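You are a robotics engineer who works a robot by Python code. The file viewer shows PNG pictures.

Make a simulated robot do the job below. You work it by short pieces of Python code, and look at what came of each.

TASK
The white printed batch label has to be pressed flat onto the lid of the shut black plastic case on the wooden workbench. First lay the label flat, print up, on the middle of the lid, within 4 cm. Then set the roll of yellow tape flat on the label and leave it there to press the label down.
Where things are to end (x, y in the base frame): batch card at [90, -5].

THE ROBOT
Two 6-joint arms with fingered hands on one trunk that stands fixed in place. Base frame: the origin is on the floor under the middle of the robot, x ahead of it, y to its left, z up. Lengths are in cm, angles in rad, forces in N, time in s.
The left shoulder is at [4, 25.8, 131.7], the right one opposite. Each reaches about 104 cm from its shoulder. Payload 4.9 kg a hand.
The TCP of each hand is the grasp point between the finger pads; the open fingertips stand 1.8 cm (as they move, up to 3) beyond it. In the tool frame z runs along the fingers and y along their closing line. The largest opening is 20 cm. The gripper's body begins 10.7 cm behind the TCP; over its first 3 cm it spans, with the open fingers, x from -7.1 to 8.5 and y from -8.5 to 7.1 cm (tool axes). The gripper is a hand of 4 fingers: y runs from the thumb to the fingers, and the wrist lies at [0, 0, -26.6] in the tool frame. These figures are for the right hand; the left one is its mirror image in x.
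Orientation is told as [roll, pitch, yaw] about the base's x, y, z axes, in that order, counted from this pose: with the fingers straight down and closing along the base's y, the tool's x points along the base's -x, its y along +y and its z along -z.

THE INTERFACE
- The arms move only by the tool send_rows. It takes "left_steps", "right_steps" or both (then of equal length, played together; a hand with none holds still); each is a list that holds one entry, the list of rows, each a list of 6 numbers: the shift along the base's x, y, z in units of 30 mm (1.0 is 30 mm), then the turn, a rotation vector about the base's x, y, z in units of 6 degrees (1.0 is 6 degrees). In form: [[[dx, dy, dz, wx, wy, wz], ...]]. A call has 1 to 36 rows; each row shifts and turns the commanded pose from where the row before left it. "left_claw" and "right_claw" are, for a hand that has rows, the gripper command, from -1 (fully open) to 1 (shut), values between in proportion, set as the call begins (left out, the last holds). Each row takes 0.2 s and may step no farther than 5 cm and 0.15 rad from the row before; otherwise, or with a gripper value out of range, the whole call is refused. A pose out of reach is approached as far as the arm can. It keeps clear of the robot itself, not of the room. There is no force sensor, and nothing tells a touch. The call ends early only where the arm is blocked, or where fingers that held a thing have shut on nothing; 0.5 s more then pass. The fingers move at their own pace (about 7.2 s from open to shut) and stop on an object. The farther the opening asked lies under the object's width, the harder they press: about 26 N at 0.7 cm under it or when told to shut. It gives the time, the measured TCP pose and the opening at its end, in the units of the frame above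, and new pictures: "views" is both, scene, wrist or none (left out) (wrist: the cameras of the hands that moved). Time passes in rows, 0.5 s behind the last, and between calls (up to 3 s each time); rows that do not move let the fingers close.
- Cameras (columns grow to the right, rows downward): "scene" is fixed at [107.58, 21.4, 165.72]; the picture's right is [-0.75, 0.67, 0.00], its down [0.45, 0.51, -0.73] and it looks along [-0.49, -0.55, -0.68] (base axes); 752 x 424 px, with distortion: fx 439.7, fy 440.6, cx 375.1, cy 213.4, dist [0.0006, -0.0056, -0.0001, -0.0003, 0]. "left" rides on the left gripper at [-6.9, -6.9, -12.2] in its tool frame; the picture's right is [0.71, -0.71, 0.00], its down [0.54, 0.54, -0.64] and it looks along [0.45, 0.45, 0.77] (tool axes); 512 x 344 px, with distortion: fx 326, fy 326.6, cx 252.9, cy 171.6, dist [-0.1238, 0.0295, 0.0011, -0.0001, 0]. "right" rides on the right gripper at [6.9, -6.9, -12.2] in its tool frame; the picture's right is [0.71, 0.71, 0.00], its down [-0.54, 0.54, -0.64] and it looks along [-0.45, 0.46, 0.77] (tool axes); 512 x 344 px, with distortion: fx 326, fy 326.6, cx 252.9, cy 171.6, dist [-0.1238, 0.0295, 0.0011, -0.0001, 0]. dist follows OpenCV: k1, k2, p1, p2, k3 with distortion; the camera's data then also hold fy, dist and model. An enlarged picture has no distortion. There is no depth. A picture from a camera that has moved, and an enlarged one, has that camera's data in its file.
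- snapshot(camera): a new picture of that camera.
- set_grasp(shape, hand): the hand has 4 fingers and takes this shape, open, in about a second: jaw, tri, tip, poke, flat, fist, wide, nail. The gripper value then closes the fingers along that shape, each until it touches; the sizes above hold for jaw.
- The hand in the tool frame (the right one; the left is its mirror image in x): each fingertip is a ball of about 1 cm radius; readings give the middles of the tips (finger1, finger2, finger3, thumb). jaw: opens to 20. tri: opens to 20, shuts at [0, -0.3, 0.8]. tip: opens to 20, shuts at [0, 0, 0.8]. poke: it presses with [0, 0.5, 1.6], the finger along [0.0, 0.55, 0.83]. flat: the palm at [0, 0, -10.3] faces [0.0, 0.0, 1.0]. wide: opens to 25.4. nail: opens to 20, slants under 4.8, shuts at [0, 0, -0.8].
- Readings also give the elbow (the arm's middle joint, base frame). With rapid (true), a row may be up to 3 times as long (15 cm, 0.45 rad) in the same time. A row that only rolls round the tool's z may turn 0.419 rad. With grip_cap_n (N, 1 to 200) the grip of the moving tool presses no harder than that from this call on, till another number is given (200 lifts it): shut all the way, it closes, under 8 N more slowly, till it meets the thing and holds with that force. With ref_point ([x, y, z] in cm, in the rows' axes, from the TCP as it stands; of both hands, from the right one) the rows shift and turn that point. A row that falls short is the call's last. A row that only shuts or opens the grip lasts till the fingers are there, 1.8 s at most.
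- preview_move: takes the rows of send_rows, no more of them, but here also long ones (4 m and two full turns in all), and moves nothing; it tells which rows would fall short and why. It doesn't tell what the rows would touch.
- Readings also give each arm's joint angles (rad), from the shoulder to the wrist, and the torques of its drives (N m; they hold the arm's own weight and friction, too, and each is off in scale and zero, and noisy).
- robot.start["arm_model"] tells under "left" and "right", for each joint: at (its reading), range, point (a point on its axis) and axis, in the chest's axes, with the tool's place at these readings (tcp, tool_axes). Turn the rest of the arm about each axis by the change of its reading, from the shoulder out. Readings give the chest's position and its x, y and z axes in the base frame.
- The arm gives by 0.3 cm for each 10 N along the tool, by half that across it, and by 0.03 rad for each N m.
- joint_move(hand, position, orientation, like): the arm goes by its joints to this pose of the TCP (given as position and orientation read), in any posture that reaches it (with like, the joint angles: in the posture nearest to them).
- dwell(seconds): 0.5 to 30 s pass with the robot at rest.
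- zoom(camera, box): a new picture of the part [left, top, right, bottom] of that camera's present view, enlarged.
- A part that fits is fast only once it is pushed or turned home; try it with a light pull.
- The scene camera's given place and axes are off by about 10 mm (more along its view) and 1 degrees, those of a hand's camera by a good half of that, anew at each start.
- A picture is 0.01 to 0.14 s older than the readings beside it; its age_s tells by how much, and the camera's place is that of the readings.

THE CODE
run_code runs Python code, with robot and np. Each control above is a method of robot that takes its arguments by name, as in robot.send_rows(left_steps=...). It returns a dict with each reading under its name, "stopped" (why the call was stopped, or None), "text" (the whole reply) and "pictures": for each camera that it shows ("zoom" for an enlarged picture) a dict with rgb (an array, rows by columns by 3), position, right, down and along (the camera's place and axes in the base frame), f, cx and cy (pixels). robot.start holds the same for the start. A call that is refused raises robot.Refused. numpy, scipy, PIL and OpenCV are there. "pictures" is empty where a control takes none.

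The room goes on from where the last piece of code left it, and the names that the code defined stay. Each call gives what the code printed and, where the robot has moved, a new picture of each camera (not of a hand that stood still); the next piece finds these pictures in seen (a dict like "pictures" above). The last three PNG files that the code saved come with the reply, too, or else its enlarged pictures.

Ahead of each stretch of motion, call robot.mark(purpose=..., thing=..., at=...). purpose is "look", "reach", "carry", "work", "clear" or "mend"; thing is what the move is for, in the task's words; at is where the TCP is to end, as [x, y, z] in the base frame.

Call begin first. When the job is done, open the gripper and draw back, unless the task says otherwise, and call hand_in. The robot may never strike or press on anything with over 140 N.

Request:
begin()

```text
The code runs in /workdir/runs/start0.
t: 0.0
left_position: [73.74, 4.32, 130.23]
left_orientation: [0.001, 0.003, -0.363]
left_finger_gap: 19.98
left_shape: jaw
left_fingertips: [[-11.02, 0.07, 0.86], [0.06, 11.03, 0.8], [10.97, 0.07, 0.76], [-0.02, -11.02, 0.85]]
left_joint angles: [1.742, -0.286, 0.0, 0.323, 1.349, -2.861, 2.812]
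left_joint torques: [35.37, 0.63, 0.56, 11.27, 0.21, 0.33, -0.05]
left_elbow: [38.68, 15.2, 140.9]
right_position: [44.91, -50.88, 125.6]
right_orientation: [-0.001, 0.0, -0.362]
right_finger_gap: 19.96
right_shape: jaw
right_fingertips: [[10.92, 0.02, 0.73], [-0.04, 10.87, 0.78], [-10.89, -0.05, 0.83], [0.0, -11.04, 0.76]]
right_joint angles: [0.093, 2.155, 0.0, 1.833, -1.56, 1.836, 1.571]
right_joint torques: [13.45, 18.15, -0.45, -5.73, -0.03, 0.07, -0.02]
right_elbow: [5.34, -56.78, 152.36]
chest position: [0.04, -0.04, 131.74]
chest axes: [[1.0, 0.0, 0.0], [0.0, 1.0, 0.0], [0.0, 0.0, 1.0]]
at 0 s; pictures: scene, right, left
```

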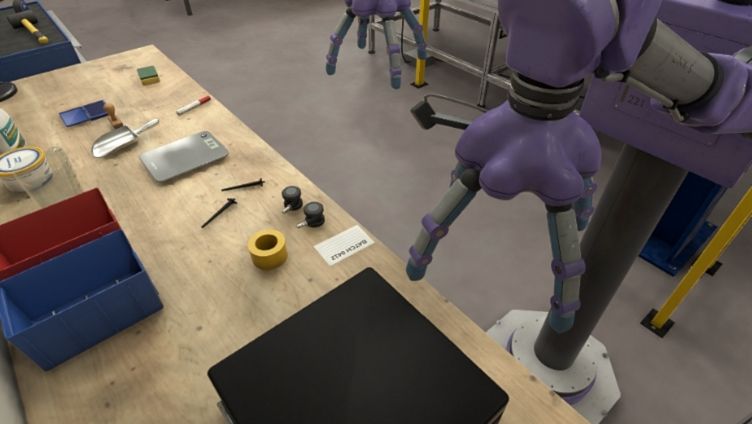

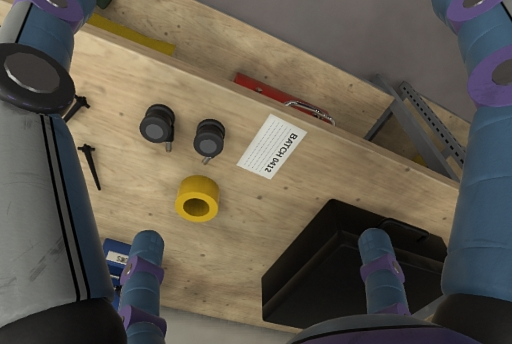

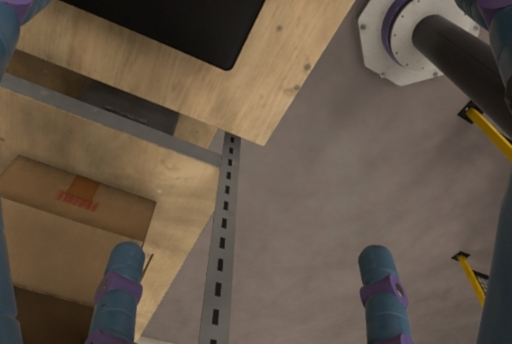

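```python
s=robot.start
print(s.keys())
for k,p in s['pictures'].items():
    print(k,{a:(b if a!='rgb' else b.shape) for a,b in p.items()})
print(s['arm_model'])
from PIL import Image
for k,p in s['pictures'].items():
    im=Image.fromarray(p['rgb']); im=im.resize((im.width*2,im.height*2),Image.LANCZOS); im.save(k+'0.png')
```

```text
dict_keys(['stopped', 'text', 't', 'left_position', 'left_orientation', 'left_finger_gap', 'left_shape', 'left_fingertips', 'left_joint angles', 'left_joint torques', 'left_elbow', 'right_position', 'right_orientation', 'right_finger_gap', 'right_shape', 'right_fingertips', 'right_joint angles', 'right_joint torques', 'right_elbow', 'chest position', 'chest axes', 'pictures', 'arm_model'])
scene {'position': array([107.58,  21.4 , 165.72]), 'right': array([-0.7461,  0.6658,  0.    ]), 'down': array([ 0.4531,  0.5077, -0.7328]), 'along': array([-0.4879, -0.5467, -0.6805]), 'f': 439.7, 'cx': 375.1, 'cy': 213.4, 'fy': 440.6, 'dist': array([ 0.0006, -0.0056, -0.0001, -0.0003,  0.    ]), 'model': 'radial', 'age_s': 0.113, 'rgb': (424, 752, 3)}
right {'position': array([ 35.9 , -54.98, 137.81]), 'right': array([-4.102e-01,  9.120e-01, -8.000e-04]), 'down': array([0.6983, 0.3147, 0.6429]), 'along': array([ 0.5865,  0.2633, -0.766 ]), 'f': 326.0, 'cx': 252.9, 'cy': 171.6, 'fy': 326.6, 'dist': array([-1.238e-01,  2.950e-02,  1.100e-03, -1.000e-04,  0.000e+00]), 'model': 'radial', 'age_s': 0.111, 'rgb': (344, 512, 3)}
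left {'position': array([ 77.77,  -4.46, 142.45]), 'right': array([-9.115e-01, -4.113e-01,  4.000e-04]), 'down': array([-0.3144,  0.6972,  0.6442]), 'along': array([-0.2653,  0.587 , -0.7649]), 'f': 326.0, 'cx': 252.9, 'cy': 171.6, 'fy': 326.6, 'dist': array([-1.238e-01,  2.950e-02,  1.100e-03, -1.000e-04,  0.000e+00]), 'model': 'radial', 'age_s': 0.134, 'rgb': (344, 512, 3)}
{'left': {'at': [1.74219, -0.28554, 0.0, 0.32341, 1.34896, -2.86007, 2.81085], 'range': [[-1.15192, 2.96706], [-0.40143, 2.56563], [0.0, 0.0], [0.03491, 2.51327], [-2.86234, 2.86234], [-2.86234, 2.86234], [-3.00197, 3.00197]], 'point': [[4.0, 18.16, 0.0], [4.0, 25.81, 0.0], [14.58, 22.66, 1.83], [38.72, 15.3, 9.33], [50.96, 11.6, 12.4], [73.74, 4.37, 25.07], [73.73, 4.38, 19.57]], 'axis': [[0.0, -1.0, 0.0], [-0.1705, 0.0, 0.9854], [0.0, 0.0, 0.0], [-0.2776, -0.9595, -0.048], [-0.8423, 0.2672, -0.4682], [-0.8645, 0.0265, 0.502], [0.002, -0.0007, 1.0]], 'slides': [False, False, False, False, False, False, False], 'tcp': [73.69, 4.39, -1.5], 'tool_axes': [[-0.9353, 0.3539, 0.0022], [0.3539, 0.9353, -0.0001], [-0.002, 0.0007, -1.0]]}, 'right': {'at': [0.0925, 2.15583, 0.0, 1.8319, -1.56067, 1.83609, 1.5708], 'range': [[-1.15192, 2.96706], [-0.40143, 2.56563], [0.0, 0.0], [0.03491, 2.51327], [-2.86234, 2.86234], [-2.86234, 2.86234], [-3.00197, 3.00197]], 'point': [[4.0, -18.17, 0.0], [4.0, -25.81, 0.0], [3.43, -35.14, 6.16], [5.36, -56.92, 20.82], [18.46, -56.82, 21.97], [44.84, -51.0, 20.54], [44.84, -51.0, 15.04]], 'axis': [[0.0, -1.0, 0.0], [-0.9957, 0.0, -0.0923], [0.0, 0.0, 0.0], [-0.0769, 0.5523, 0.8301], [0.9752, 0.2151, -0.0528], [0.3072, 0.8099, -0.4998], [0.0008, 0.0002, -1.0]], 'slides': [False, False, False, False, False, False, False], 'tcp': [44.86, -50.99, -6.03], 'tool_axes': [[-0.9351, 0.3544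, -0.0007], [0.3544, 0.9351, 0.0005], [0.0008, 0.0002, -1.0]]}}
at 0 s; pictures: scene0.png, right0.png, left0.png
```

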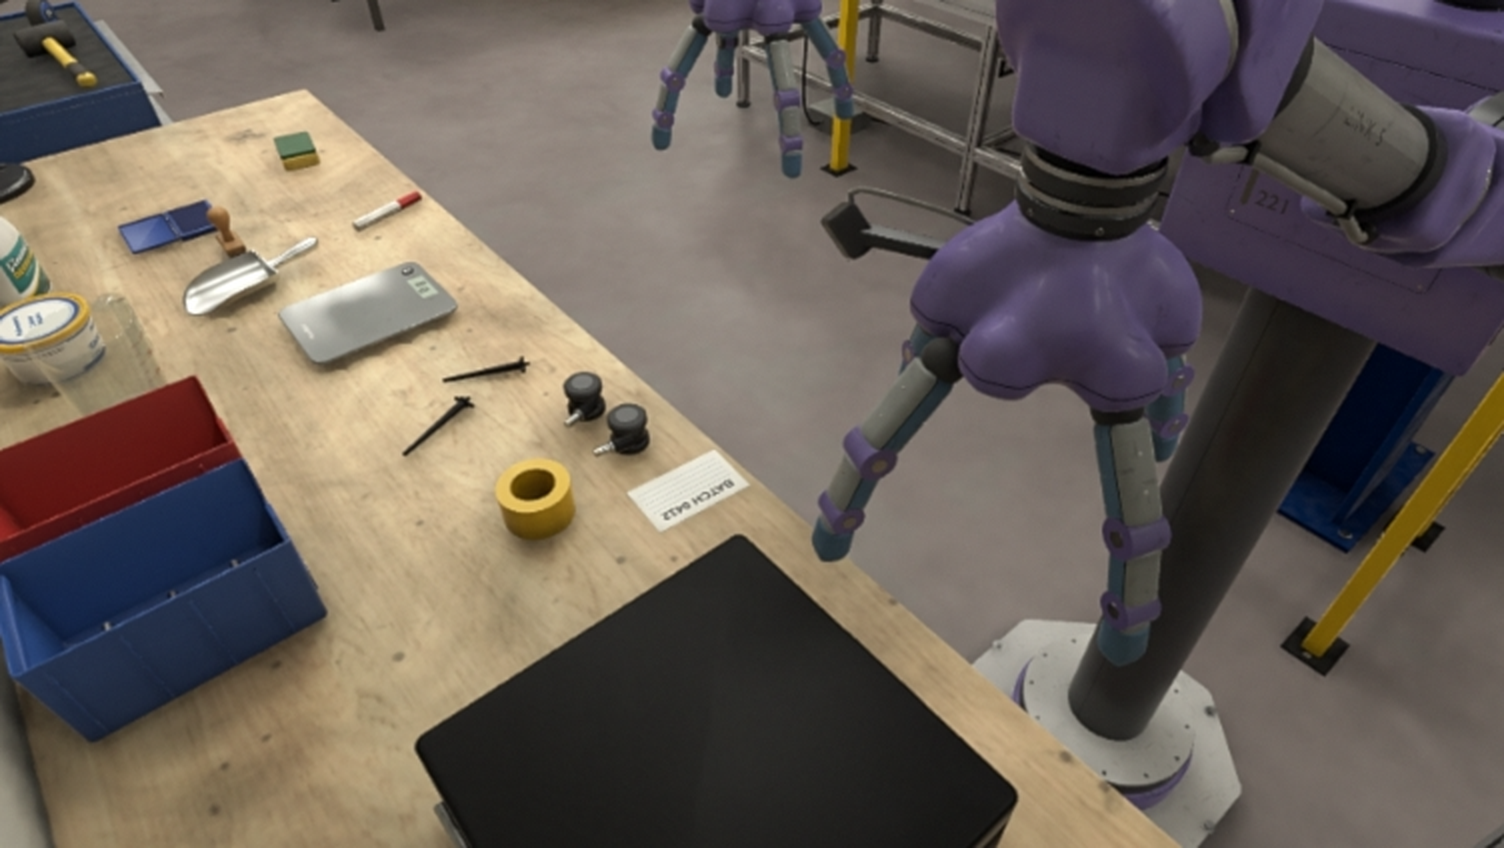

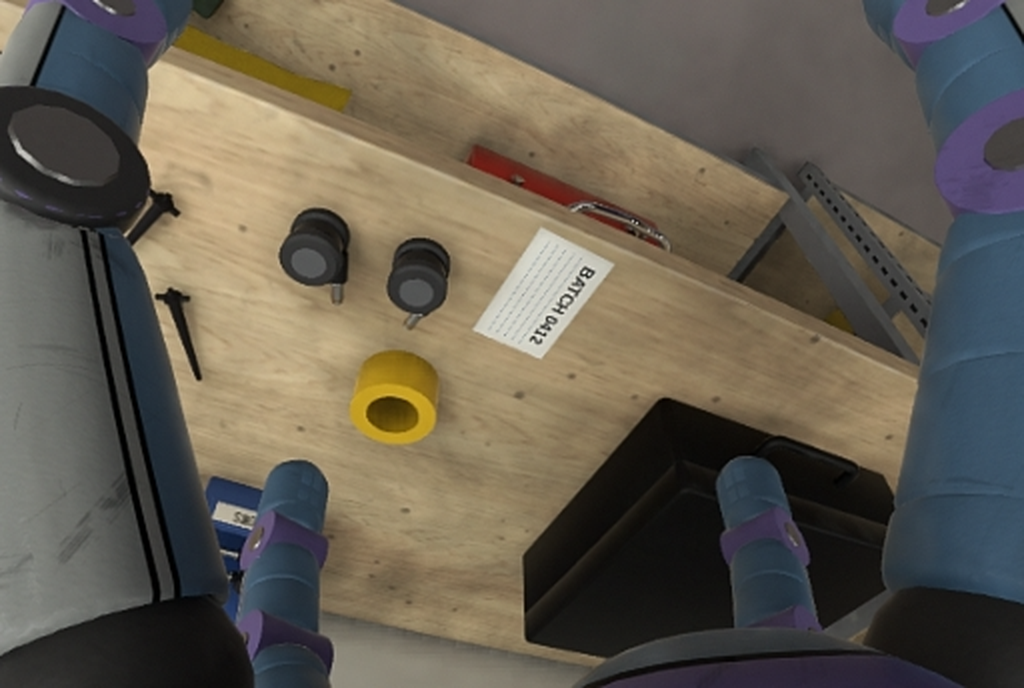

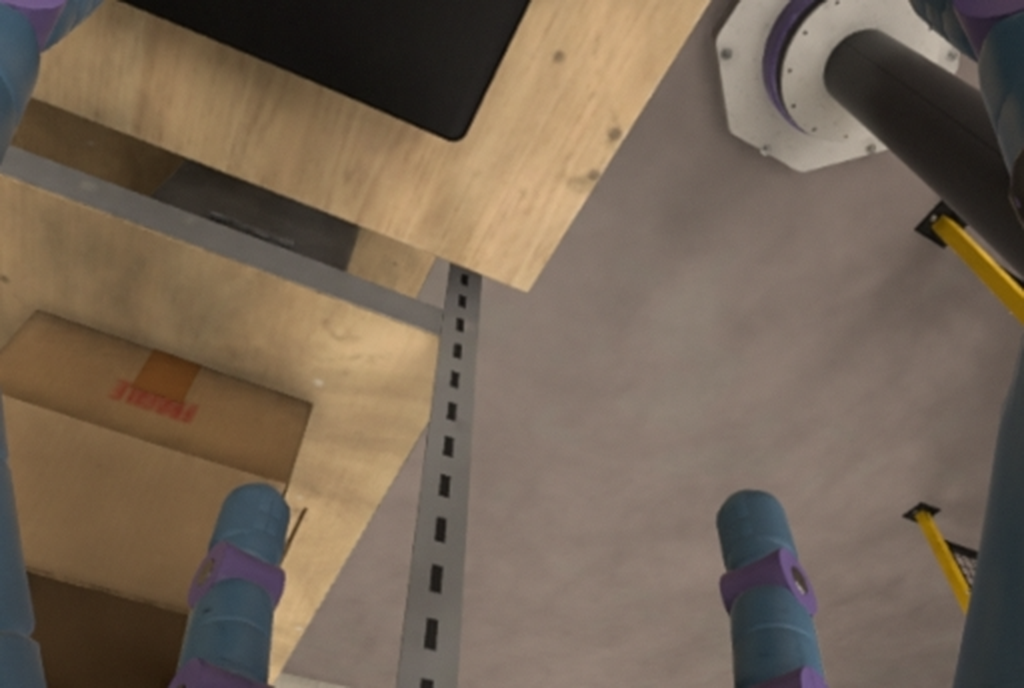

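```python
z1=robot.zoom(camera='scene',box=[290,205,400,285])
z2=robot.zoom(camera='right',box=[215,90,345,195])
z3=robot.zoom(camera='scene',box=[230,175,340,285])
for z in (z1,z2,z3):
    p=z['pictures']['zoom']; print({a:(b if a!='rgb' else b.shape) for a,b in p.items()})
print(z1['text'])
```

```text
{'position': array([107.58,  21.4 , 165.72]), 'right': array([-0.7461,  0.6658,  0.    ]), 'down': array([ 0.4531,  0.5077, -0.7328]), 'along': array([-0.4879, -0.5467, -0.6805]), 'f': 2316.5, 'cx': 534.5, 'cy': 44.0, 'age_s': 0.113, 'rgb': (421, 752, 3)}
{'position': array([ 35.9 , -54.98, 137.81]), 'right': array([-4.102e-01,  9.120e-01, -8.000e-04]), 'down': array([0.6983, 0.3147, 0.6429]), 'along': array([ 0.5865,  0.2633, -0.766 ]), 'f': 1057.8, 'cx': 165.8, 'cy': 269.2, 'age_s': 0.111, 'rgb': (346, 512, 3)}
{'position': array([107.58,  21.4 , 165.72]), 'right': array([-0.7461,  0.6658,  0.    ]), 'down': array([ 0.4531,  0.5077, -0.7328]), 'along': array([-0.4879, -0.5467, -0.6805]), 'f': 1684.6, 'cx': 721.1, 'cy': 146.7, 'age_s': 0.113, 'rgb': (421, 752, 3)}
5.27 times; it has an f, cx and cy of its own
at 0 s; pictures: 002_zoom.png, 003_zoom.png, 004_zoom.png
```

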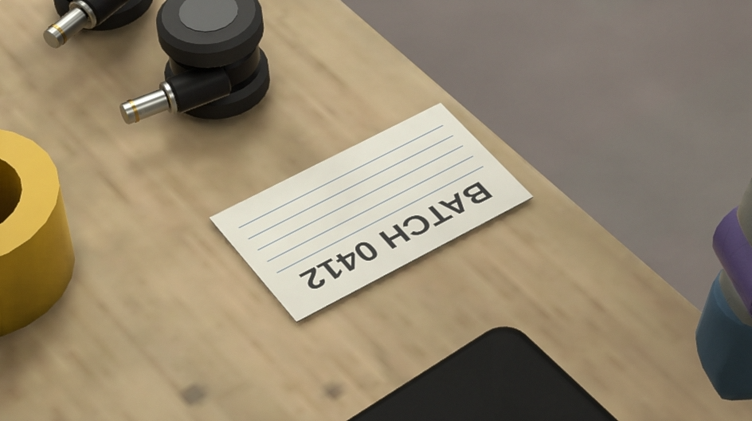

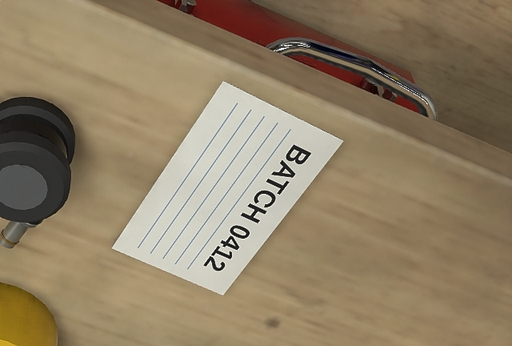

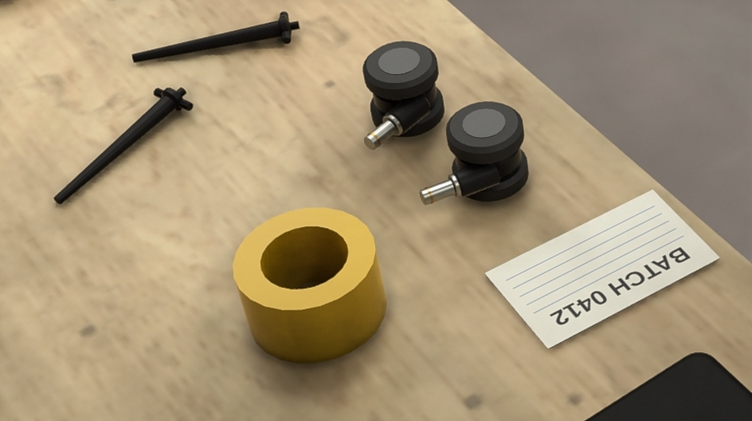

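```python
import cv2
from scipy.spatial.transform import Rotation as Rot
np.set_printoptions(precision=2,suppress=True)
def ray(p,u,v):
    if 'dist' in p and p.get('dist') is not None:
        K=np.array([[p['f'],0,p['cx']],[0,p['fy'],p['cy']],[0,0,1]])
        x,y=cv2.undistortPointsIter(np.array([[[u,v]]],float),K,np.array(p['dist']),None,None,(3,50,1e-9))[0,0]
    else:
        x=(u-p['cx'])/p['f']; y=(v-p['cy'])/p['f']
    d=p['right']*x+p['down']*y+p['along']
    return np.array(p['position'],float),d/np.linalg.norm(d)
def tri(rays):
    A=np.zeros((3,3));b=np.zeros(3)
    for o,d in rays:
        M=np.eye(3)-np.outer(d,d);A+=M;b+=M@o
    X=np.linalg.solve(A,b)
    return X,[round(float(np.linalg.norm(np.cross(X-o,d))),2) for o,d in rays]
def onz(p,u,v,z):
    o,d=ray(p,u,v); return o+d*(z-o[2])/d[2]
def proj(p,X):
    v=np.array(X)-p['position']; c=np.array([v@p['right'],v@p['down'],v@p['along']])
    if 'dist' in p and p.get('dist') is not None:
        K=np.array([[p['f'],0,p['cx']],[0,p['fy'],p['cy']],[0,0,1]])
        return cv2.projectPoints(c[None],np.zeros(3),np.zeros(3),K,np.array(p['dist']))[0][0,0]
    return np.array([p['cx']+p['f']*c[0]/c[2],p['cy']+p['f']*c[1]/c[2]])
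Z1=z1['pictures']['zoom'];Z2=z2['pictures']['zoom'];Z3=z3['pictures']['zoom']
S0=s['pictures']['scene'];R0=s['pictures']['right'];L0=s['pictures']['left']
for n,a,b in [('A',(441,103),(223,82)),('B',(532,197),(343,141)),('C',(297,321),(223,295)),('D',(210,218),(112,248)),('knot',(333,391),(272,323))]:
    print(n,tri([ray(Z1,*a),ray(Z2,*b)]))
print('tape top',tri([ray(Z3,304,258),ray(R0,393/2-.25,414/2-.25)]))
print('caster1',tri([ray(Z3,398,61),ray(R0,308/2-.25,263/2-.25)]))
print('caster2',tri([ray(Z3,484,123),ray(R0,417/2-.25,293/2-.25)]))
print('case corner',tri([ray(S0,738/2,534/2),ray(R0,682/2,490/2)]))
print('case corner2',tri([ray(S0,1018/2,797/2),ray(L0,462/2,142/2)]))
za=robot.zoom(camera='right',box=[250,180,460,340])
zb=robot.zoom(camera='scene',box=[195,250,525,424])
zc=robot.zoom(camera='left',box=[40,0,370,170])
for n,z in zip('abc',(za,zb,zc)):
    im=(255*(z['pictures']['zoom']['rgb']/255.)**0.5).astype(np.uint8)
    im=Image.fromarray(im); im.resize((im.width*2,im.height*2),Image.LANCZOS).save('z%s.png'%n)
```

```text
A (array([ 59.46, -40.34,  89.56]), [0.81, 0.81])
B (array([ 60.21, -32.87,  89.46]), [0.68, 0.68])
C (array([ 72.61, -34.03,  89.71]), [0.67, 0.67])
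D (array([ 71.87, -41.49,  89.74]), [0.76, 0.76])
knot (array([ 73.68, -30.13,  89.45]), [0.63, 0.63])
tape top (array([ 81.06, -45.9 ,  94.24]), [0.72, 0.72])
caster1 (array([ 67.11, -57.24,  94.49]), [0.92, 0.92])
caster2 (array([ 66.5 , -48.38,  94.4 ]), [0.83, 0.83])
case corner (array([ 72.66, -20.28, 101.43]), [0.54, 0.54])
case corner2 (array([ 73.15,  12.77, 100.71]), [0.1, 0.1])
at 0 s; pictures: za.png, zb.png, zc.png
```

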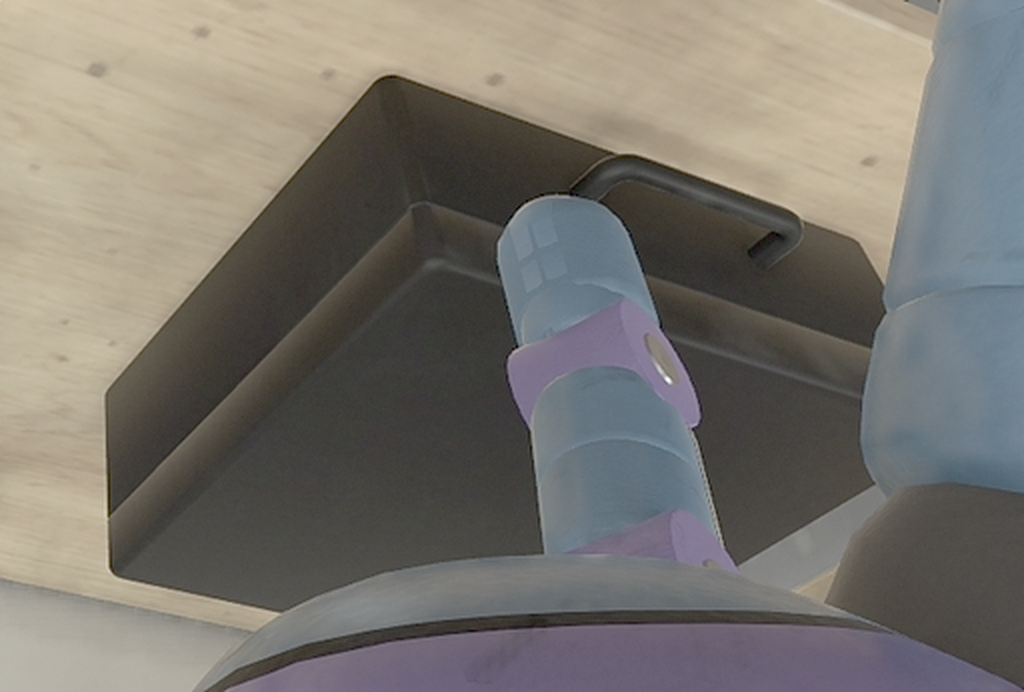

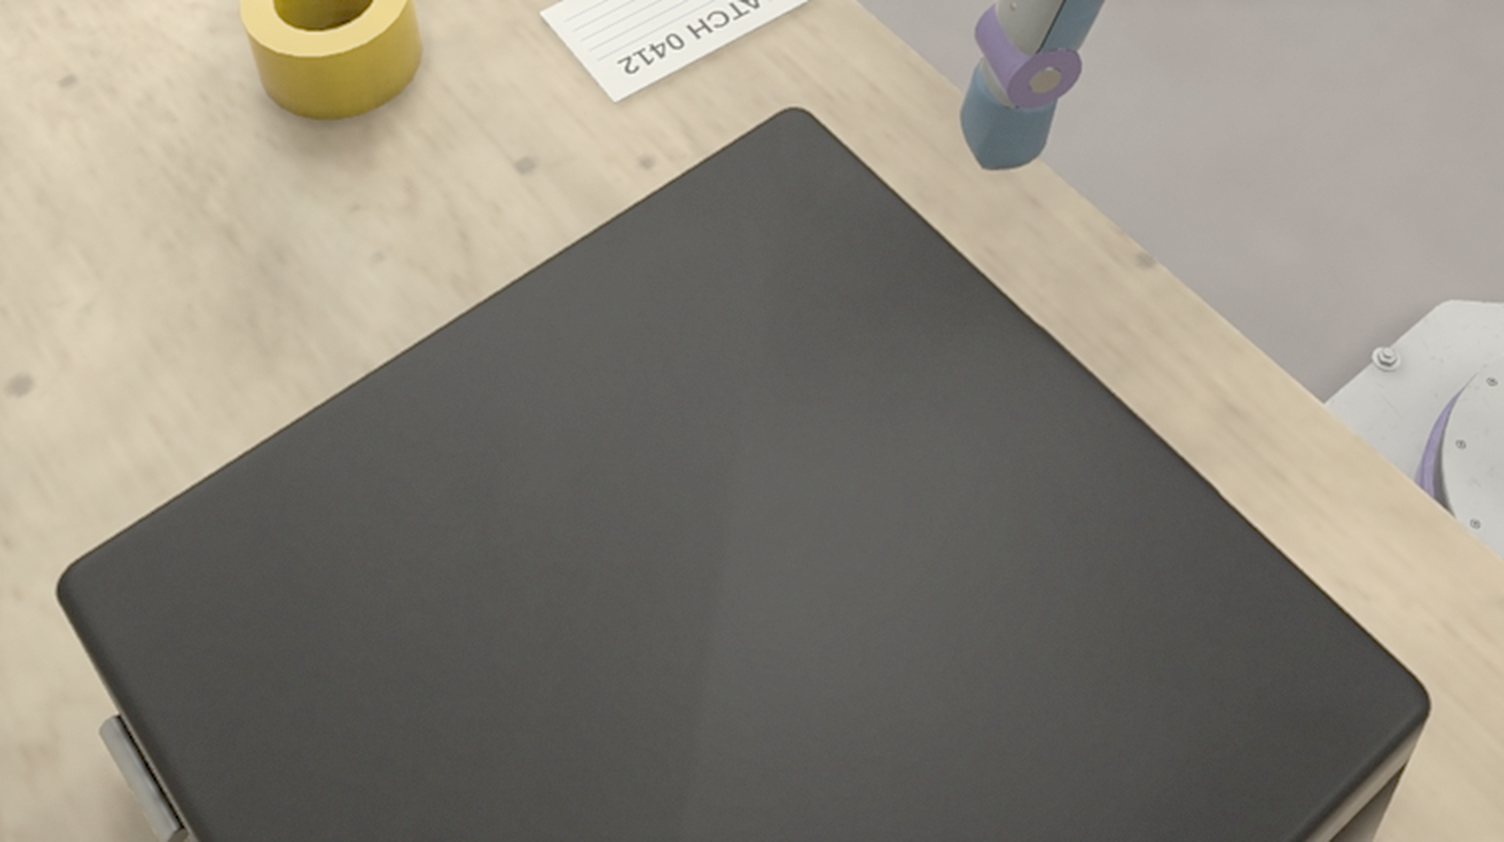

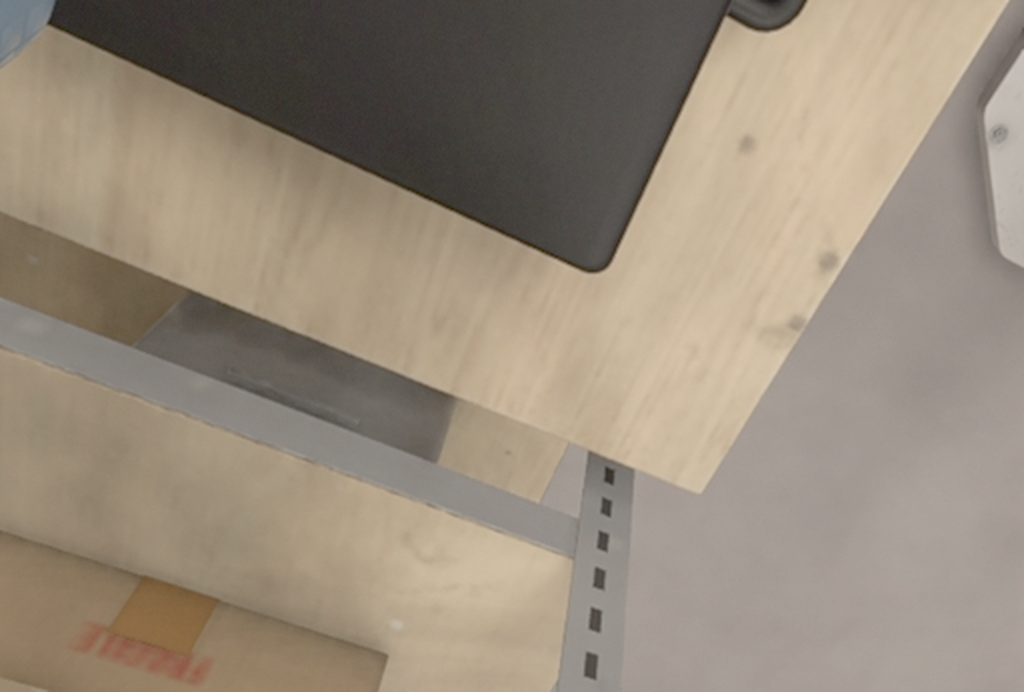

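```python
from scipy.optimize import least_squares
AM=s['arm_model']; CH=np.array([0,0,131.7])
def fk(side,q,full=False):
    m=AM[side]; R=np.eye(3); t=np.zeros(3); pts=[]
    for i in range(7):
        a=np.array(m['axis'][i]);p=np.array(m['point'][i])
        pts.append(R@p+t+CH)
        if np.linalg.norm(a)<.5: continue
        Ri=Rot.from_rotvec(a/np.linalg.norm(a)*(q[i]-m['at'][i])).as_matrix()
        t=t+R@(p-Ri@p); R=R@Ri
    T=Rot.from_matrix(np.array(m['tool_axes']).T).as_matrix()
    out=(R@np.array(m['tcp'])+t+CH,R@T)
    return out+(pts,) if full else out
def ik(side,P,Rm,q0):
    m=AM[side]; idx=[0,1,3,4,5,6]
    lo=np.array([m['range'][i][0] for i in idx]);hi=np.array([m['range'][i][1] for i in idx])
    def f(x):
        q=np.zeros(7);q[idx]=x;p,R=fk(side,q)
        return np.r_[p-P,30*Rot.from_matrix(R@Rm.T).as_rotvec()]
    r=least_squares(f,np.clip(np.array(q0)[idx],lo+1e-4,hi-1e-4),bounds=(lo,hi))
    q=np.zeros(7);q[idx]=r.x
    return q,np.linalg.norm(r.fun)
T0=np.diag([-1.,1,-1])
def o2R(o): return Rot.from_euler('xyz',o).as_matrix()@T0
def R2o(R): return Rot.from_matrix(R@T0.T).as_euler('xyz')
print(o2R(s['right_orientation']),fk('right',s['right_joint angles']))
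def Rh(pitch,yaw,roll=0):
    # tool z along heading yaw, pitch below the horizontal; thumb on top
    p,y=np.radians([pitch,yaw])
    z=np.array([np.cos(p)*np.cos(y),np.cos(p)*np.sin(y),-np.sin(p)])
    x=np.array([np.sin(y),-np.cos(y),0]); yy=np.cross(z,x)
    return np.c_[x,yy,z]@Rot.from_euler('z',np.radians(roll)).as_matrix()
def simpath(side,q,poses,n=8):
    p,R=fk(side,q)
    for P,Rm in poses:
        P=np.array(P,float); w=Rot.from_matrix(Rm@R.T).as_rotvec(); worst=0; mj=0
        for k in range(1,n+1):
            q2,e=ik(side,p+(P-p)*k/n,Rot.from_rotvec(w*k/n).as_matrix()@R,q); worst=max(worst,e); mj=max(mj,abs(q2-q).max()); q=q2
        pts=fk(side,q,True)[2]
        print(P,'q',q,'err %.2f worst %.2f maxdq %.2f'%(e,worst,mj),'elbow',pts[3],'wrist',pts[5])
        p,R=P,Rm
    return q
q=simpath('right',np.array(s['right_joint angles']),[([56,-38,103],Rh(55,-5)),([60,-37,87],Rh(40,-5)),([54,-37,87],Rh(40,-5)),([55,-36,89.6],Rh(0,-5)),([55,-36,110],Rh(0,-5)),([84,-6,107],Rh(30,10)),([78,-8,112],Rh(60,10)),([80,-45,105],Rh(64,-14,45)),([81,-46,93],Rh(64,-14,45)),([81,-46,110],Rh(64,-14,45)),([89.5,-5,104.5],Rh(64,14,45))])
f1=robot.zoom(camera='scene',box=[315,0,440,95])
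f2=robot.zoom(camera='scene',box=[395,160,500,290])
f3=robot.zoom(camera='scene',box=[520,170,620,340])
```

```text
[[-0.94  0.35 -0.  ]
 [ 0.35  0.94 -0.  ]
 [-0.   -0.   -1.  ]] (array([ 44.84, -50.93, 125.65]), array([[-0.94,  0.35,  0.  ],
       [ 0.35,  0.94,  0.  ],
       [-0.  ,  0.  , -1.  ]]))
[ 56. -38. 103.] q [-0.45  2.31  0.    2.26 -2.42  0.62  1.47] err 0.00 worst 0.00 maxdq 0.24 elbow [ 17.91 -53.44 152.83] wrist [ 40.82 -36.67 124.77]
[ 60. -37.  87.] q [-0.84  2.57  0.    2.03 -2.86  0.46  2.16] err 10.70 worst 10.70 maxdq 0.22 elbow [ 29.54 -46.13 150.08] wrist [ 45.17 -38.22 114.21]
[ 54. -37.  87.] q [-0.39  0.9   0.    2.1  -2.86  0.87  0.33] err 5.51 worst 10.76 maxdq 1.87 elbow [ -1.87 -55.07 109.06] wrist [ 35.45 -41.43 105.22]
[ 55.  -36.   89.6] q [-0.5   0.3   0.    1.93 -1.9  -0.29 -0.82] err 0.00 worst 7.95 maxdq 2.07 elbow [-10.17 -36.94  98.86] wrist [ 28.53 -33.69  89.61]
[ 55. -36. 110.] q [-0.54  0.93  0.    2.41 -0.55 -0.85 -1.4 ] err 0.00 worst 0.00 maxdq 0.27 elbow [ -4.72 -55.76 110.96] wrist [ 28.53 -33.69 110.01]
[ 84.  -6. 107.] q [ 0.55 -0.38  0.    1.51  0.12 -1.21 -2.96] err 0.00 worst 1.58 maxdq 0.85 elbow [ 24.99 -12.04 103.9 ] wrist [ 61.34 -10.   120.29]
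[ 78.  -8. 112.] q [ 0.86 -0.34  0.    1.41  0.54 -2.2  -2.45] err 0.00 worst 0.00 maxdq 0.13 elbow [ 32.92 -13.46 111.35] wrist [ 64.92 -10.31 135.01]
[ 80. -45. 105.] q [ 0.87  0.31  0.    1.23  0.86 -2.04 -1.57] err 0.00 worst 0.00 maxdq 0.13 elbow [ 33.24 -37.18 111.23] wrist [ 68.7  -42.19 128.88]
[ 81. -46.  93.] q [ 0.77  0.3   0.    1.08  0.69 -1.69 -1.75] err 0.00 worst 0.00 maxdq 0.04 elbow [ 31.21 -36.79 108.42] wrist [ 69.7  -43.19 116.88]
[ 81. -46. 110.] q [ 0.98  0.32  0.    1.17  0.89 -2.11 -1.55] err 0.00 worst 0.00 maxdq 0.06 elbow [ 35.24 -37.39 114.58] wrist [ 69.7  -43.19 133.88]
[ 89.5  -5.  104.5] q [ 1.27 -0.25  0.    0.49  0.4  -1.56 -1.92] err 0.00 worst 0.00 maxdq 0.25 elbow [ 39.53 -16.74 124.05] wrist [ 78.2   -7.83 128.38]
at 0 s; pictures: 008_zoom.png, 009_zoom.png, 010_zoom.png
```

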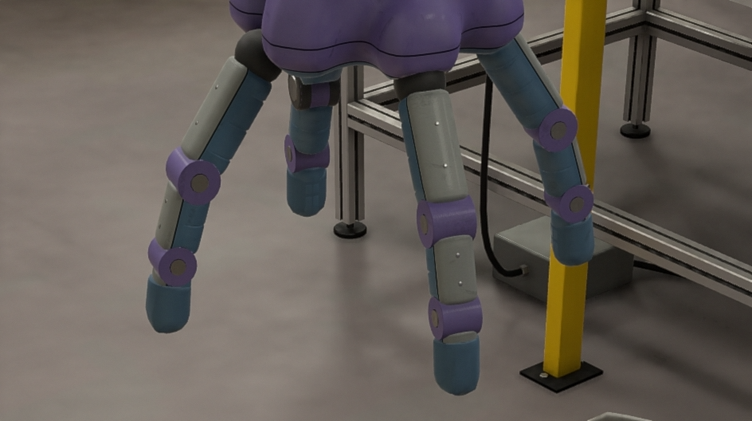

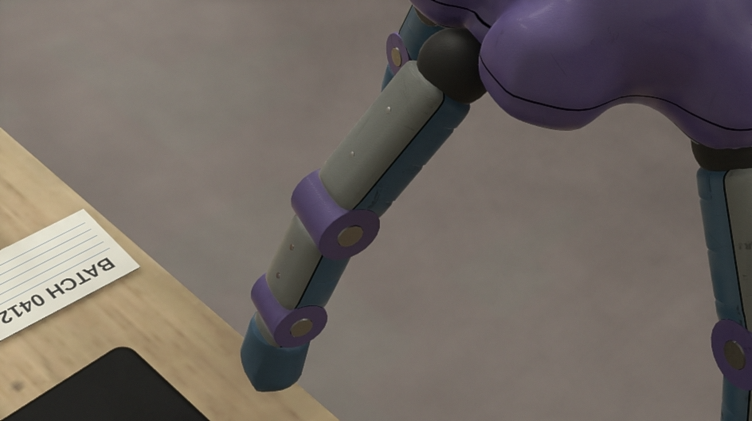

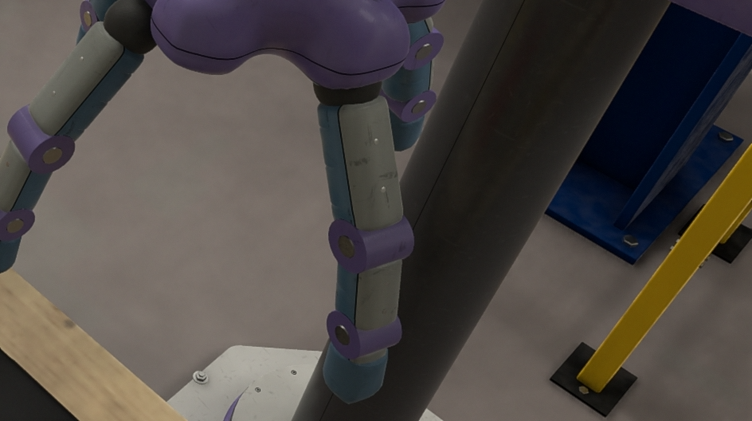

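```python
rng=np.random.default_rng(0)
def allik(side,P,Rm,n=60):
    m=AM[side];sol=[]
    for _ in range(n):
        q0=np.array([rng.uniform(*r) for r in m['range']])
        q,e=ik(side,np.array(P,float),Rm,q0)
        if e<1e-2 and not any(abs(q-x).max()<.05 for x in sol): sol.append(q)
    return sorted(sol,key=lambda q:(q[1],q[5]))
for n,P,Rm in [('pre',[58,-37,103],Rh(55,-5)),('slide60',[62,-37,89],Rh(60,-5)),('slide45',[60,-37,87],Rh(45,-5)),('slide45e',[54,-37,87],Rh(45,-5)),('slide30',[60,-37,85],Rh(30,-5)),('pinch20',[55,-36,89.6],Rh(20,-5)),('pinch0',[55,-36,89.6],Rh(0,-5)),('pinch0 y-25',[55,-36,89.6],Rh(0,-25)),('pinch0 y25',[55,-36,89.6],Rh(0,25)),('lift',[55,-36,108],Rh(10,-5)),('place',[84,-6,107],Rh(30,0)),('tape',[81,-46,93],Rh(64,-14,45)),('tapeplace',[89.5,-5,104.5],Rh(64,14,45))]:
    print(n)
    for q in allik('right',P,Rm,40): print('   ',q,fk('right',q,True)[2][3])
```

```text
pre
    [ 0.16  0.65  0.    2.21  1.22 -2.05 -2.02] [ 11.95 -48.37 102.87]
    [-0.51  2.49  0.    2.21 -2.45  0.49  1.71] [ 21.44 -48.35 156.01]
slide60
    [ 0.13  0.38  0.    1.91  0.87 -1.81 -2.37] [ 11.68 -39.6   97.73]
slide45
    [-0.14  0.43  0.    2.03  0.58 -1.29 -2.48] [  2.67 -41.49  97.71]
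slide45e
    [-0.32  0.58  0.    2.17  0.56 -1.22 -2.33] [ -2.83 -46.25 101.06]
    [-1.06  2.56  0.    2.17  0.15 -1.02 -0.14] [ 32.84 -46.23 144.13]
    [-1.06  2.56  0.    2.17  2.74  1.02  2.45] [ 32.84 -46.23 144.13]
slide30
    [-0.28  0.38  0.    1.98  0.23 -0.77 -2.55] [ -2.55 -39.76  97.56]
pinch20
    [-0.49  0.44  0.    2.14  2.71  0.57  0.58] [ -8.94 -41.83 100.41]
    [-0.49  0.44  0.    2.14 -0.14 -0.57 -2.27] [ -8.94 -41.84 100.42]
pinch0
    [-0.5   0.3   0.    1.93  1.1   0.29  2.18] [-10.17 -36.93  98.85]
    [-0.5   0.3   0.    1.93 -1.9  -0.29 -0.82] [-10.17 -36.94  98.86]
pinch0 y-25
    [-0.43 -0.04  0.    1.91  1.21  0.5   1.66] [ -8.42 -24.38  96.39]
    [-0.43 -0.04  0.    1.91 -1.67 -0.5  -1.23] [ -8.42 -24.39  96.39]
pinch0 y25
    [-0.47  0.7   0.    1.75 -0.27  0.52 -2.53] [ -5.93 -49.83 104.73]
lift
    [-0.53  1.13  0.    2.45  2.39  1.01  1.2 ] [ -1.32 -59.51 116.24]
    [-0.53  1.13  0.    2.45 -0.21 -1.01 -1.4 ] [ -1.3  -59.54 116.29]
place
tape
    [0.77 0.3  0.   1.08 2.8  1.7  0.37] [ 31.22 -36.79 108.42]
    [ 0.77  0.3   0.    1.08  0.69 -1.69 -1.75] [ 31.21 -36.79 108.42]
tapeplace
    [ 1.27 -0.25  0.    0.49  0.4  -1.56 -1.92] [ 39.53 -16.74 124.05]
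    [ 1.27 -0.25  0.    0.48  2.62  1.56  0.3 ] [ 39.53 -16.74 124.07]
at 0 s; pictures: none, as the robot has not moved
```

```python
import copy
AM['rfree']=copy.deepcopy(AM['right']); AM['rfree']['range']=[[-4,4],[-1.5,1.5],[0,0],[0.03,3],[-5,5],[-3.1,-0.01],[-6,6]]
for yaw in (0,10,15,20,30):
    for pitch in (25,35,45,60):
        d=np.array([np.cos(np.radians(yaw)),np.sin(np.radians(yaw)),0])
        far=np.array([90,-5,101])+6.25*d
        Rm=Rh(pitch,yaw); P=far-11.7*Rm[:,2]
        q,e=ik('rfree',P,Rm,[.55,-.3,0,1.5,.1,-1.2,-2.9]); print(yaw,pitch,P,q,round(e,2))
ZC=zc['pictures']['zoom']
print('bench corner',onz(L0,528/2,291/2,89.6), onz(L0,710/2,0,89.6), onz(L0,35/2,98/2,89.6))
for z in (60,80,90,100,110): print(z,'upright',onz(L0,464/2,280/2,z),onz(L0,428/2,686/2,z),'rail',onz(L0,440/2,322/2,z),onz(L0,0,160/2,z))
print('post',onz(L0,935/2,222/2,0))
print('edge',[onz(S0,u/2,v/2,89.6) for u,v in [(306,90),(727,450),(1180,847)]])
ZB=zb['pictures']['zoom'];ZA=za['pictures']['zoom']
print('lid',[onz(ZB,u/2,v/2,101) for u,v in [(797,100),(52,578),(1440,700)]])
```

```text
0 25 [ 85.65  -5.   105.94] [ 0.54 -0.46  0.    1.41 -0.26 -0.97 -2.79] 0.0
0 35 [ 86.67  -5.   107.71] [ 0.7  -0.43  0.    1.32 -0.11 -1.28 -2.67] 0.0
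0 45 [ 87.98  -5.   109.27] [ 0.89 -0.37  0.    1.14  0.05 -1.52 -2.54] 0.0
0 60 [ 90.4   -5.   111.13] [ 1.31 -0.29  0.    0.54  0.28 -1.62 -2.41] 0.0
10 25 [ 85.71  -5.76 105.94] [ 0.54 -0.36  0.    1.46  0.09 -1.02 -3.02] 0.0
10 35 [ 86.72  -5.58 107.71] [ 0.69 -0.34  0.    1.36  0.15 -1.31 -2.87] 0.0
10 45 [ 88.01  -5.35 109.27] [ 0.88 -0.31  0.    1.17  0.25 -1.53 -2.73] 0.0
10 60 [ 90.39  -4.93 111.13] [ 1.29 -0.26  0.    0.59  0.39 -1.63 -2.6 ] 0.0
15 25 [ 85.79  -6.13 105.94] [ 0.55 -0.3   0.    1.46  0.26 -1.06 -3.12] 0.0
15 35 [ 86.78  -5.86 107.71] [ 0.7  -0.3   0.    1.36  0.29 -1.33 -2.95] 0.0
15 45 [ 88.05  -5.52 109.27] [ 0.89 -0.28  0.    1.18  0.35 -1.54 -2.82] 0.0
15 60 [ 90.39  -4.9  111.13] [ 1.29 -0.24  0.    0.59  0.44 -1.63 -2.7 ] 0.0
20 25 [ 85.91  -6.49 105.94] [ 0.56 -0.25  0.    1.45  0.42 -1.09 -3.2 ] 0.0
20 35 [ 86.87  -6.14 107.71] [ 0.71 -0.25  0.    1.36  0.42 -1.36 -3.04] 0.0
20 45 [ 88.1   -5.69 109.27] [ 0.9  -0.25  0.    1.17  0.46 -1.56 -2.9 ] 0.0
20 60 [ 90.38  -4.86 111.13] [ 1.3  -0.23  0.    0.58  0.5  -1.63 -2.8 ] 0.0
30 25 [ 86.23  -7.18 105.94] [ 0.61 -0.14  0.    1.39  0.73 -1.17 -3.36] 0.0
30 35 [ 87.11  -6.67 107.71] [ 0.76 -0.16  0.    1.3   0.68 -1.4  -3.19] 0.0
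30 45 [ 88.25  -6.01 109.27] [ 0.93 -0.18  0.    1.12  0.66 -1.59 -3.07] 0.0
30 60 [ 90.35  -4.8  111.13] [ 1.33 -0.2   0.    0.51  0.61 -1.62 -3.  ] 0.0
bench corner [60.21 29.02 89.6 ] [59.3 -1.3 89.6] [107.48  27.64  89.6 ]
60 upright [60.2  49.93 60.  ] [ 13.52 197.45  60.  ] rail [60.67 59.11 60.  ] [129.21  57.28  60.  ]
80 upright [64.47 36.74 80.  ] [ 29.11 148.47  80.  ] rail [64.82 43.69 80.  ] [116.73  42.3   80.  ]
90 upright [66.6  30.14 90.  ] [ 36.9  123.98  90.  ] rail [66.89 35.98 90.  ] [110.49  34.82  90.  ]
100 upright [ 68.73  23.54 100.  ] [ 44.69  99.5  100.  ] rail [ 68.97  28.27 100.  ] [104.25  27.33 100.  ]
110 upright [ 70.86  16.95 110.  ] [ 52.48  75.01 110.  ] rail [ 71.04  20.56 110.  ] [ 98.01  19.84 110.  ]
post [-56.39  21.41   0.  ]
edge [array([  53.54, -183.38,   89.6 ]), array([ 57.95, -38.52,  89.6 ]), array([60.54, 23.  , 89.6 ])]
lid [array([ 71.7 , -20.29, 101.  ]), array([104.85, -21.24, 101.  ]), array([ 72.87,  12.98, 101.  ])]
at 0 s; pictures: none, as the robot has not moved
```

```python
q0=np.array(s['right_joint angles'])
for P,pt in [([55,-37,108],45),([58,-37,108],45),([56,-37,106],40)]:
    q1,e=ik('right',np.array(P,float),Rh(pt,-5),[0.1,.6,0,2.2,1,-2,-2]); print(P,pt,q1,e)
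    for k in np.linspace(0,1,9):
        p,R,pts=fk('right',q0+(q1-q0)*k,True); print('  ',p,R[:,2],pts[3])
simpath('left',np.array(s['left_joint angles']),[([60,13,130],o2R(s['left_orientation'])),([48,22,130],o2R(s['left_orientation']))])
robot.mark(purpose='reach',thing='batch label',at=[64,-37,92])
r=robot.set_grasp(shape='tip',hand='right'); print(r['text'])
```

```text
[55, -37, 108] 45 [-0.05  1.24  0.    2.4   1.14 -1.51 -1.79] 5.076851412904438e-14
   [ 44.84 -50.93 125.65] [ 0.  0. -1.] [  5.35 -56.94 152.49]
   [ 50.36 -41.32 122.79] [ 0.21  0.34 -0.92] [  6.   -59.08 148.79]
   [ 55.22 -32.47 124.68] [ 0.4   0.62 -0.67] [  6.53 -60.8  144.84]
   [ 59.62 -27.85 129.28] [ 0.59  0.73 -0.35] [  6.92 -62.05 140.72]
   [ 63.53 -28.48 132.69] [ 0.78  0.62 -0.09] [  7.17 -62.83 136.47]
   [ 66.11 -32.49 131.64] [ 0.92  0.39 -0.01] [  7.27 -63.12 132.15]
   [ 66.   -36.54 125.5 ] [ 0.98  0.14 -0.16] [  7.22 -62.93 127.83]
   [ 62.21 -38.15 116.49] [ 0.9  -0.01 -0.43] [  7.02 -62.25 123.56]
   [ 55. -37. 108.] [ 0.7  -0.06 -0.71] [  6.67 -61.09 119.4 ]
[58, -37, 108] 45 [ 0.1   0.86  0.    2.32  1.13 -1.79 -1.97] 3.718389446667792e-14
   [ 44.84 -50.93 125.65] [ 0.  0. -1.] [  5.35 -56.94 152.49]
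   [ 51.63 -41.29 123.25] [ 0.26  0.37 -0.89] [  5.84 -59.85 147.22]
   [ 57.58 -32.96 126.82] [ 0.49  0.66 -0.57] [  6.36 -61.87 141.55]
   [ 62.53 -30.17 133.18] [ 0.69  0.7  -0.17] [  6.92 -62.95 135.63]
   [ 66.43 -33.36 137.  ] [0.86 0.5  0.11] [  7.49 -63.05 129.62]
   [ 68.68 -38.99 134.64] [0.97 0.19 0.13] [  8.05 -62.17 123.67]
   [ 68.27 -42.45 126.5 ] [ 0.99 -0.05 -0.09] [  8.6  -60.34 117.94]
   [ 64.51 -41.41 116.27] [ 0.9  -0.12 -0.42] [  9.12 -57.61 112.57]
   [ 58. -37. 108.] [ 0.7  -0.06 -0.71] [  9.6  -54.04 107.72]
[56, -37, 106] 40 [-0.14  1.17  0.    2.4   0.92 -1.4  -1.83] 6.379657086409965e-14
   [ 44.84 -50.93 125.65] [ 0.  0. -1.] [  5.35 -56.94 152.49]
   [ 50.16 -41.79 121.89] [ 0.19  0.32 -0.93] [  6.22 -59.24 148.46]
   [ 54.79 -33.06 122.59] [ 0.37  0.6  -0.7 ] [  6.85 -61.03 144.13]
   [ 59.01 -27.98 126.14] [ 0.56  0.73 -0.39] [  7.24 -62.28 139.6 ]
   [ 62.82 -27.82 129.13] [ 0.74  0.66 -0.13] [  7.36 -62.98 134.95]
   [ 65.48 -31.24 128.45] [ 0.9   0.44 -0.02] [  7.2  -63.1  130.24]
   [ 65.72 -35.34 123.09] [ 0.97  0.19 -0.12] [  6.78 -62.66 125.57]
   [ 62.55 -37.55 114.61] [ 0.93  0.01 -0.37] [  6.09 -61.65 121.02]
   [ 56. -37. 106.] [ 0.76 -0.07 -0.64] [  5.16 -60.1  116.66]
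[ 60.  13. 130.] q [ 1.91 -0.21  0.    0.03  1.37 -2.86  2.73] err 12.48 worst 12.48 maxdq 0.14 elbow [ 37.35  17.97 146.84] wrist [ 74.77   9.58 157.94]
[ 48.  22. 130.] q [ 1.9  -0.08  0.    0.03  1.32 -2.86  2.59] err 25.42 worst 25.42 maxdq 0.02 elbow [ 38.13  22.77 146.84] wrist [ 76.34  19.5  157.92]
t: 0.9
left_position: [73.74, 4.32, 130.23]
left_orientation: [0.001, 0.003, -0.363]
left_finger_gap: 19.98
left_shape: jaw
left_fingertips: [[-11.02, 0.07, 0.86], [0.06, 11.03, 0.8], [10.97, 0.07, 0.76], [-0.02, -11.02, 0.85]]
left_joint angles: [1.742, -0.286, 0.0, 0.323, 1.349, -2.861, 2.812]
left_joint torques: [35.74, 0.79, 0.78, 10.9, 0.23, 0.3, -0.06]
left_elbow: [38.68, 15.2, 140.9]
right_position: [44.91, -50.88, 125.6]
right_orientation: [-0.001, 0.0, -0.362]
right_finger_gap: 19.96
right_shape: tip
right_fingertips: [[14.3, -0.04, -1.13], [-0.04, 10.87, 0.78], [-14.33, 0.03, -1.11], [0.0, -11.04, 0.76]]
right_joint angles: [0.093, 2.155, 0.0, 1.833, -1.56, 1.836, 1.571]
right_joint torques: [13.38, 18.69, -0.34, -5.73, -0.04, 0.11, -0.03]
right_elbow: [5.34, -56.78, 152.36]
chest position: [0.04, -0.04, 131.74]
chest axes: [[1.0, 0.0, 0.0], [0.0, 1.0, 0.0], [0.0, 0.0, 1.0]]
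at 1 s; pictures: scene
```

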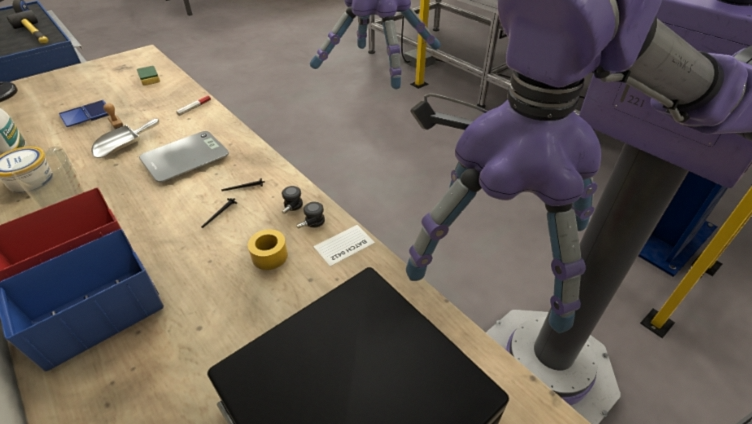

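```python
last=r
qL=np.array(s['left_joint angles'])
RL=o2R(s['left_orientation'])
for P,tilt in [([52,22,124],35),([52,22,122],30),([55,22,120],25)]:
    Rm=Rot.from_euler('y',-np.radians(tilt)).as_matrix()@RL
    print(tilt); simpath('left',qL,[(P,Rm)],n=16)
for qt in ([0.7,0.0,0,1.55,1.35,-2.4,2.8],[0.6,0.0,0,1.6,1.1,-2.2,2.6]):
    for k in np.linspace(0,1,5):
        p,R,pts=fk('left',qL+(np.array(qt)-qL)*k,True); print('  ',p,R[:,2],R2o(R),pts[3])
def pose(side,r=None):
    r=r or last
    return np.array(r[side+'_position'],float),o2R(r[side+'_orientation'])
def mkrows(p,R,way,step=2.5,ang=0.09):
    rows=[]
    for w in way:
        P=np.array(w[0],float);Rm=w[1] if w[1] is not None else R
        rv=Rot.from_matrix(Rm@R.T).as_rotvec()
        n=w[2] if len(w)>2 else max(1,int(np.ceil(max(np.linalg.norm(P-p)/step,np.linalg.norm(rv)/ang))))
        rows+=[list(map(float,np.r_[(P-p)/n/3,np.degrees(rv)/n/6]))]*n
        p,R=P,Rm
    return rows
```

```text
35
[ 52.  22. 124.] q [ 0.5  -0.4   0.    2.42  0.82 -2.86  2.14] err 7.10 worst 13.88 maxdq 1.39 elbow [ 23.24  11.23 103.06] wrist [ 36.26  22.08 139.21]
30
[ 52.  22. 122.] q [ 1.87 -0.1   0.    0.03  1.13 -2.71  2.47] err 30.11 worst 30.11 maxdq 0.21 elbow [ 38.51  22.   145.76] wrist [ 76.97  17.92 155.63]
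25
[ 55.  22. 120.] q [ 0.51 -0.4   0.    2.26  0.75 -2.86  2.17] err 7.73 worst 15.33 maxdq 1.46 elbow [ 23.61  11.23 103.31] wrist [ 42.13  20.07 137.55]
   [ 73.68   4.38 130.17] [-0.  0. -1.] [ 0.    0.   -0.36] [ 38.72  15.28 141.02]
   [ 76.77   5.96 123.3 ] [ 0.04 -0.17 -0.98] [-0.16 -0.08 -0.23] [ 40.6   17.87 131.71]
   [ 77.62   8.77 116.35] [ 0.12 -0.3  -0.95] [-0.29 -0.15 -0.09] [ 39.82  20.49 122.12]
   [ 75.93  12.07 109.96] [ 0.21 -0.37 -0.9 ] [-0.39 -0.21  0.05] [ 36.37  23.14 113.05]
   [ 71.69  15.02 104.83] [ 0.31 -0.41 -0.86] [-0.47 -0.27  0.17] [ 30.54  25.81 105.27]
   [ 73.68   4.38 130.17] [-0.  0. -1.] [ 0.    0.   -0.36] [ 38.72  15.28 141.02]
   [ 77.21   6.24 121.93] [ 0.05 -0.17 -0.98] [-0.15 -0.09 -0.23] [ 40.59  17.87 130.79]
   [ 78.33   9.56 113.6 ] [ 0.15 -0.27 -0.95] [-0.27 -0.17 -0.08] [ 39.29  20.49 120.34]
   [ 76.68  13.63 106.12] [ 0.27 -0.32 -0.91] [-0.34 -0.26  0.07] [ 34.89  23.14 110.68]
   [ 72.31  17.51 100.53] [ 0.39 -0.31 -0.86] [-0.39 -0.36  0.19] [ 27.77  25.81 102.75]
at 1 s; pictures: none, as the robot has not moved
```

```python
qt=np.array([1.68,-0.05,0,0.55,1.35,-2.75,2.8])
PL,RLt,pts=fk('left',qt,True); print(PL,R2o(RLt),pts[3],pts[5])
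print([PL+RLt@np.array(t) for t in s['left_fingertips']])
pl,Rl=pose('left')
way=[fk('left',qL+(qt-qL)*k)+(1,) for k in [.07,.2,.37,.55,.72,.87,.96,1]]
rowsL=mkrows(pl,Rl,way)
print(np.array(rowsL))
print(robot.preview_move(left_steps=[rowsL])['text'])
```

```text
[ 79.02  18.33 134.96] [-0.13 -0.2  -0.09] [ 40.69  23.95 139.01] [ 74.1   22.15 160.79]
[array([ 89.95,  17.35, 136.3 ]), array([ 80.32,  29.09, 132.79]), array([ 68.46,  19.2 , 132.03]), array([ 77.99,   7.34, 135.52])]
[[ 0.14  0.31  0.09 -0.14 -0.1   0.19]
 [ 0.29  0.56  0.21 -0.24 -0.19  0.33]
 [ 0.35  0.76  0.27 -0.3  -0.26  0.43]
 [ 0.33  0.83  0.29 -0.3  -0.29  0.45]
 [ 0.28  0.81  0.27 -0.26 -0.28  0.43]
 [ 0.21  0.74  0.24 -0.22 -0.25  0.38]
 [ 0.11  0.45  0.14 -0.12 -0.15  0.22]
 [ 0.05  0.2   0.06 -0.05 -0.07  0.1 ]]
every row is in reach
left fingertips at the last pose, as now bent (base frame): [[89.9, 17.4, 136.3], [80.3, 29.1, 132.7], [68.4, 19.2, 131.9], [77.9, 7.4, 135.5]]
at 1 s; pictures: scene
```

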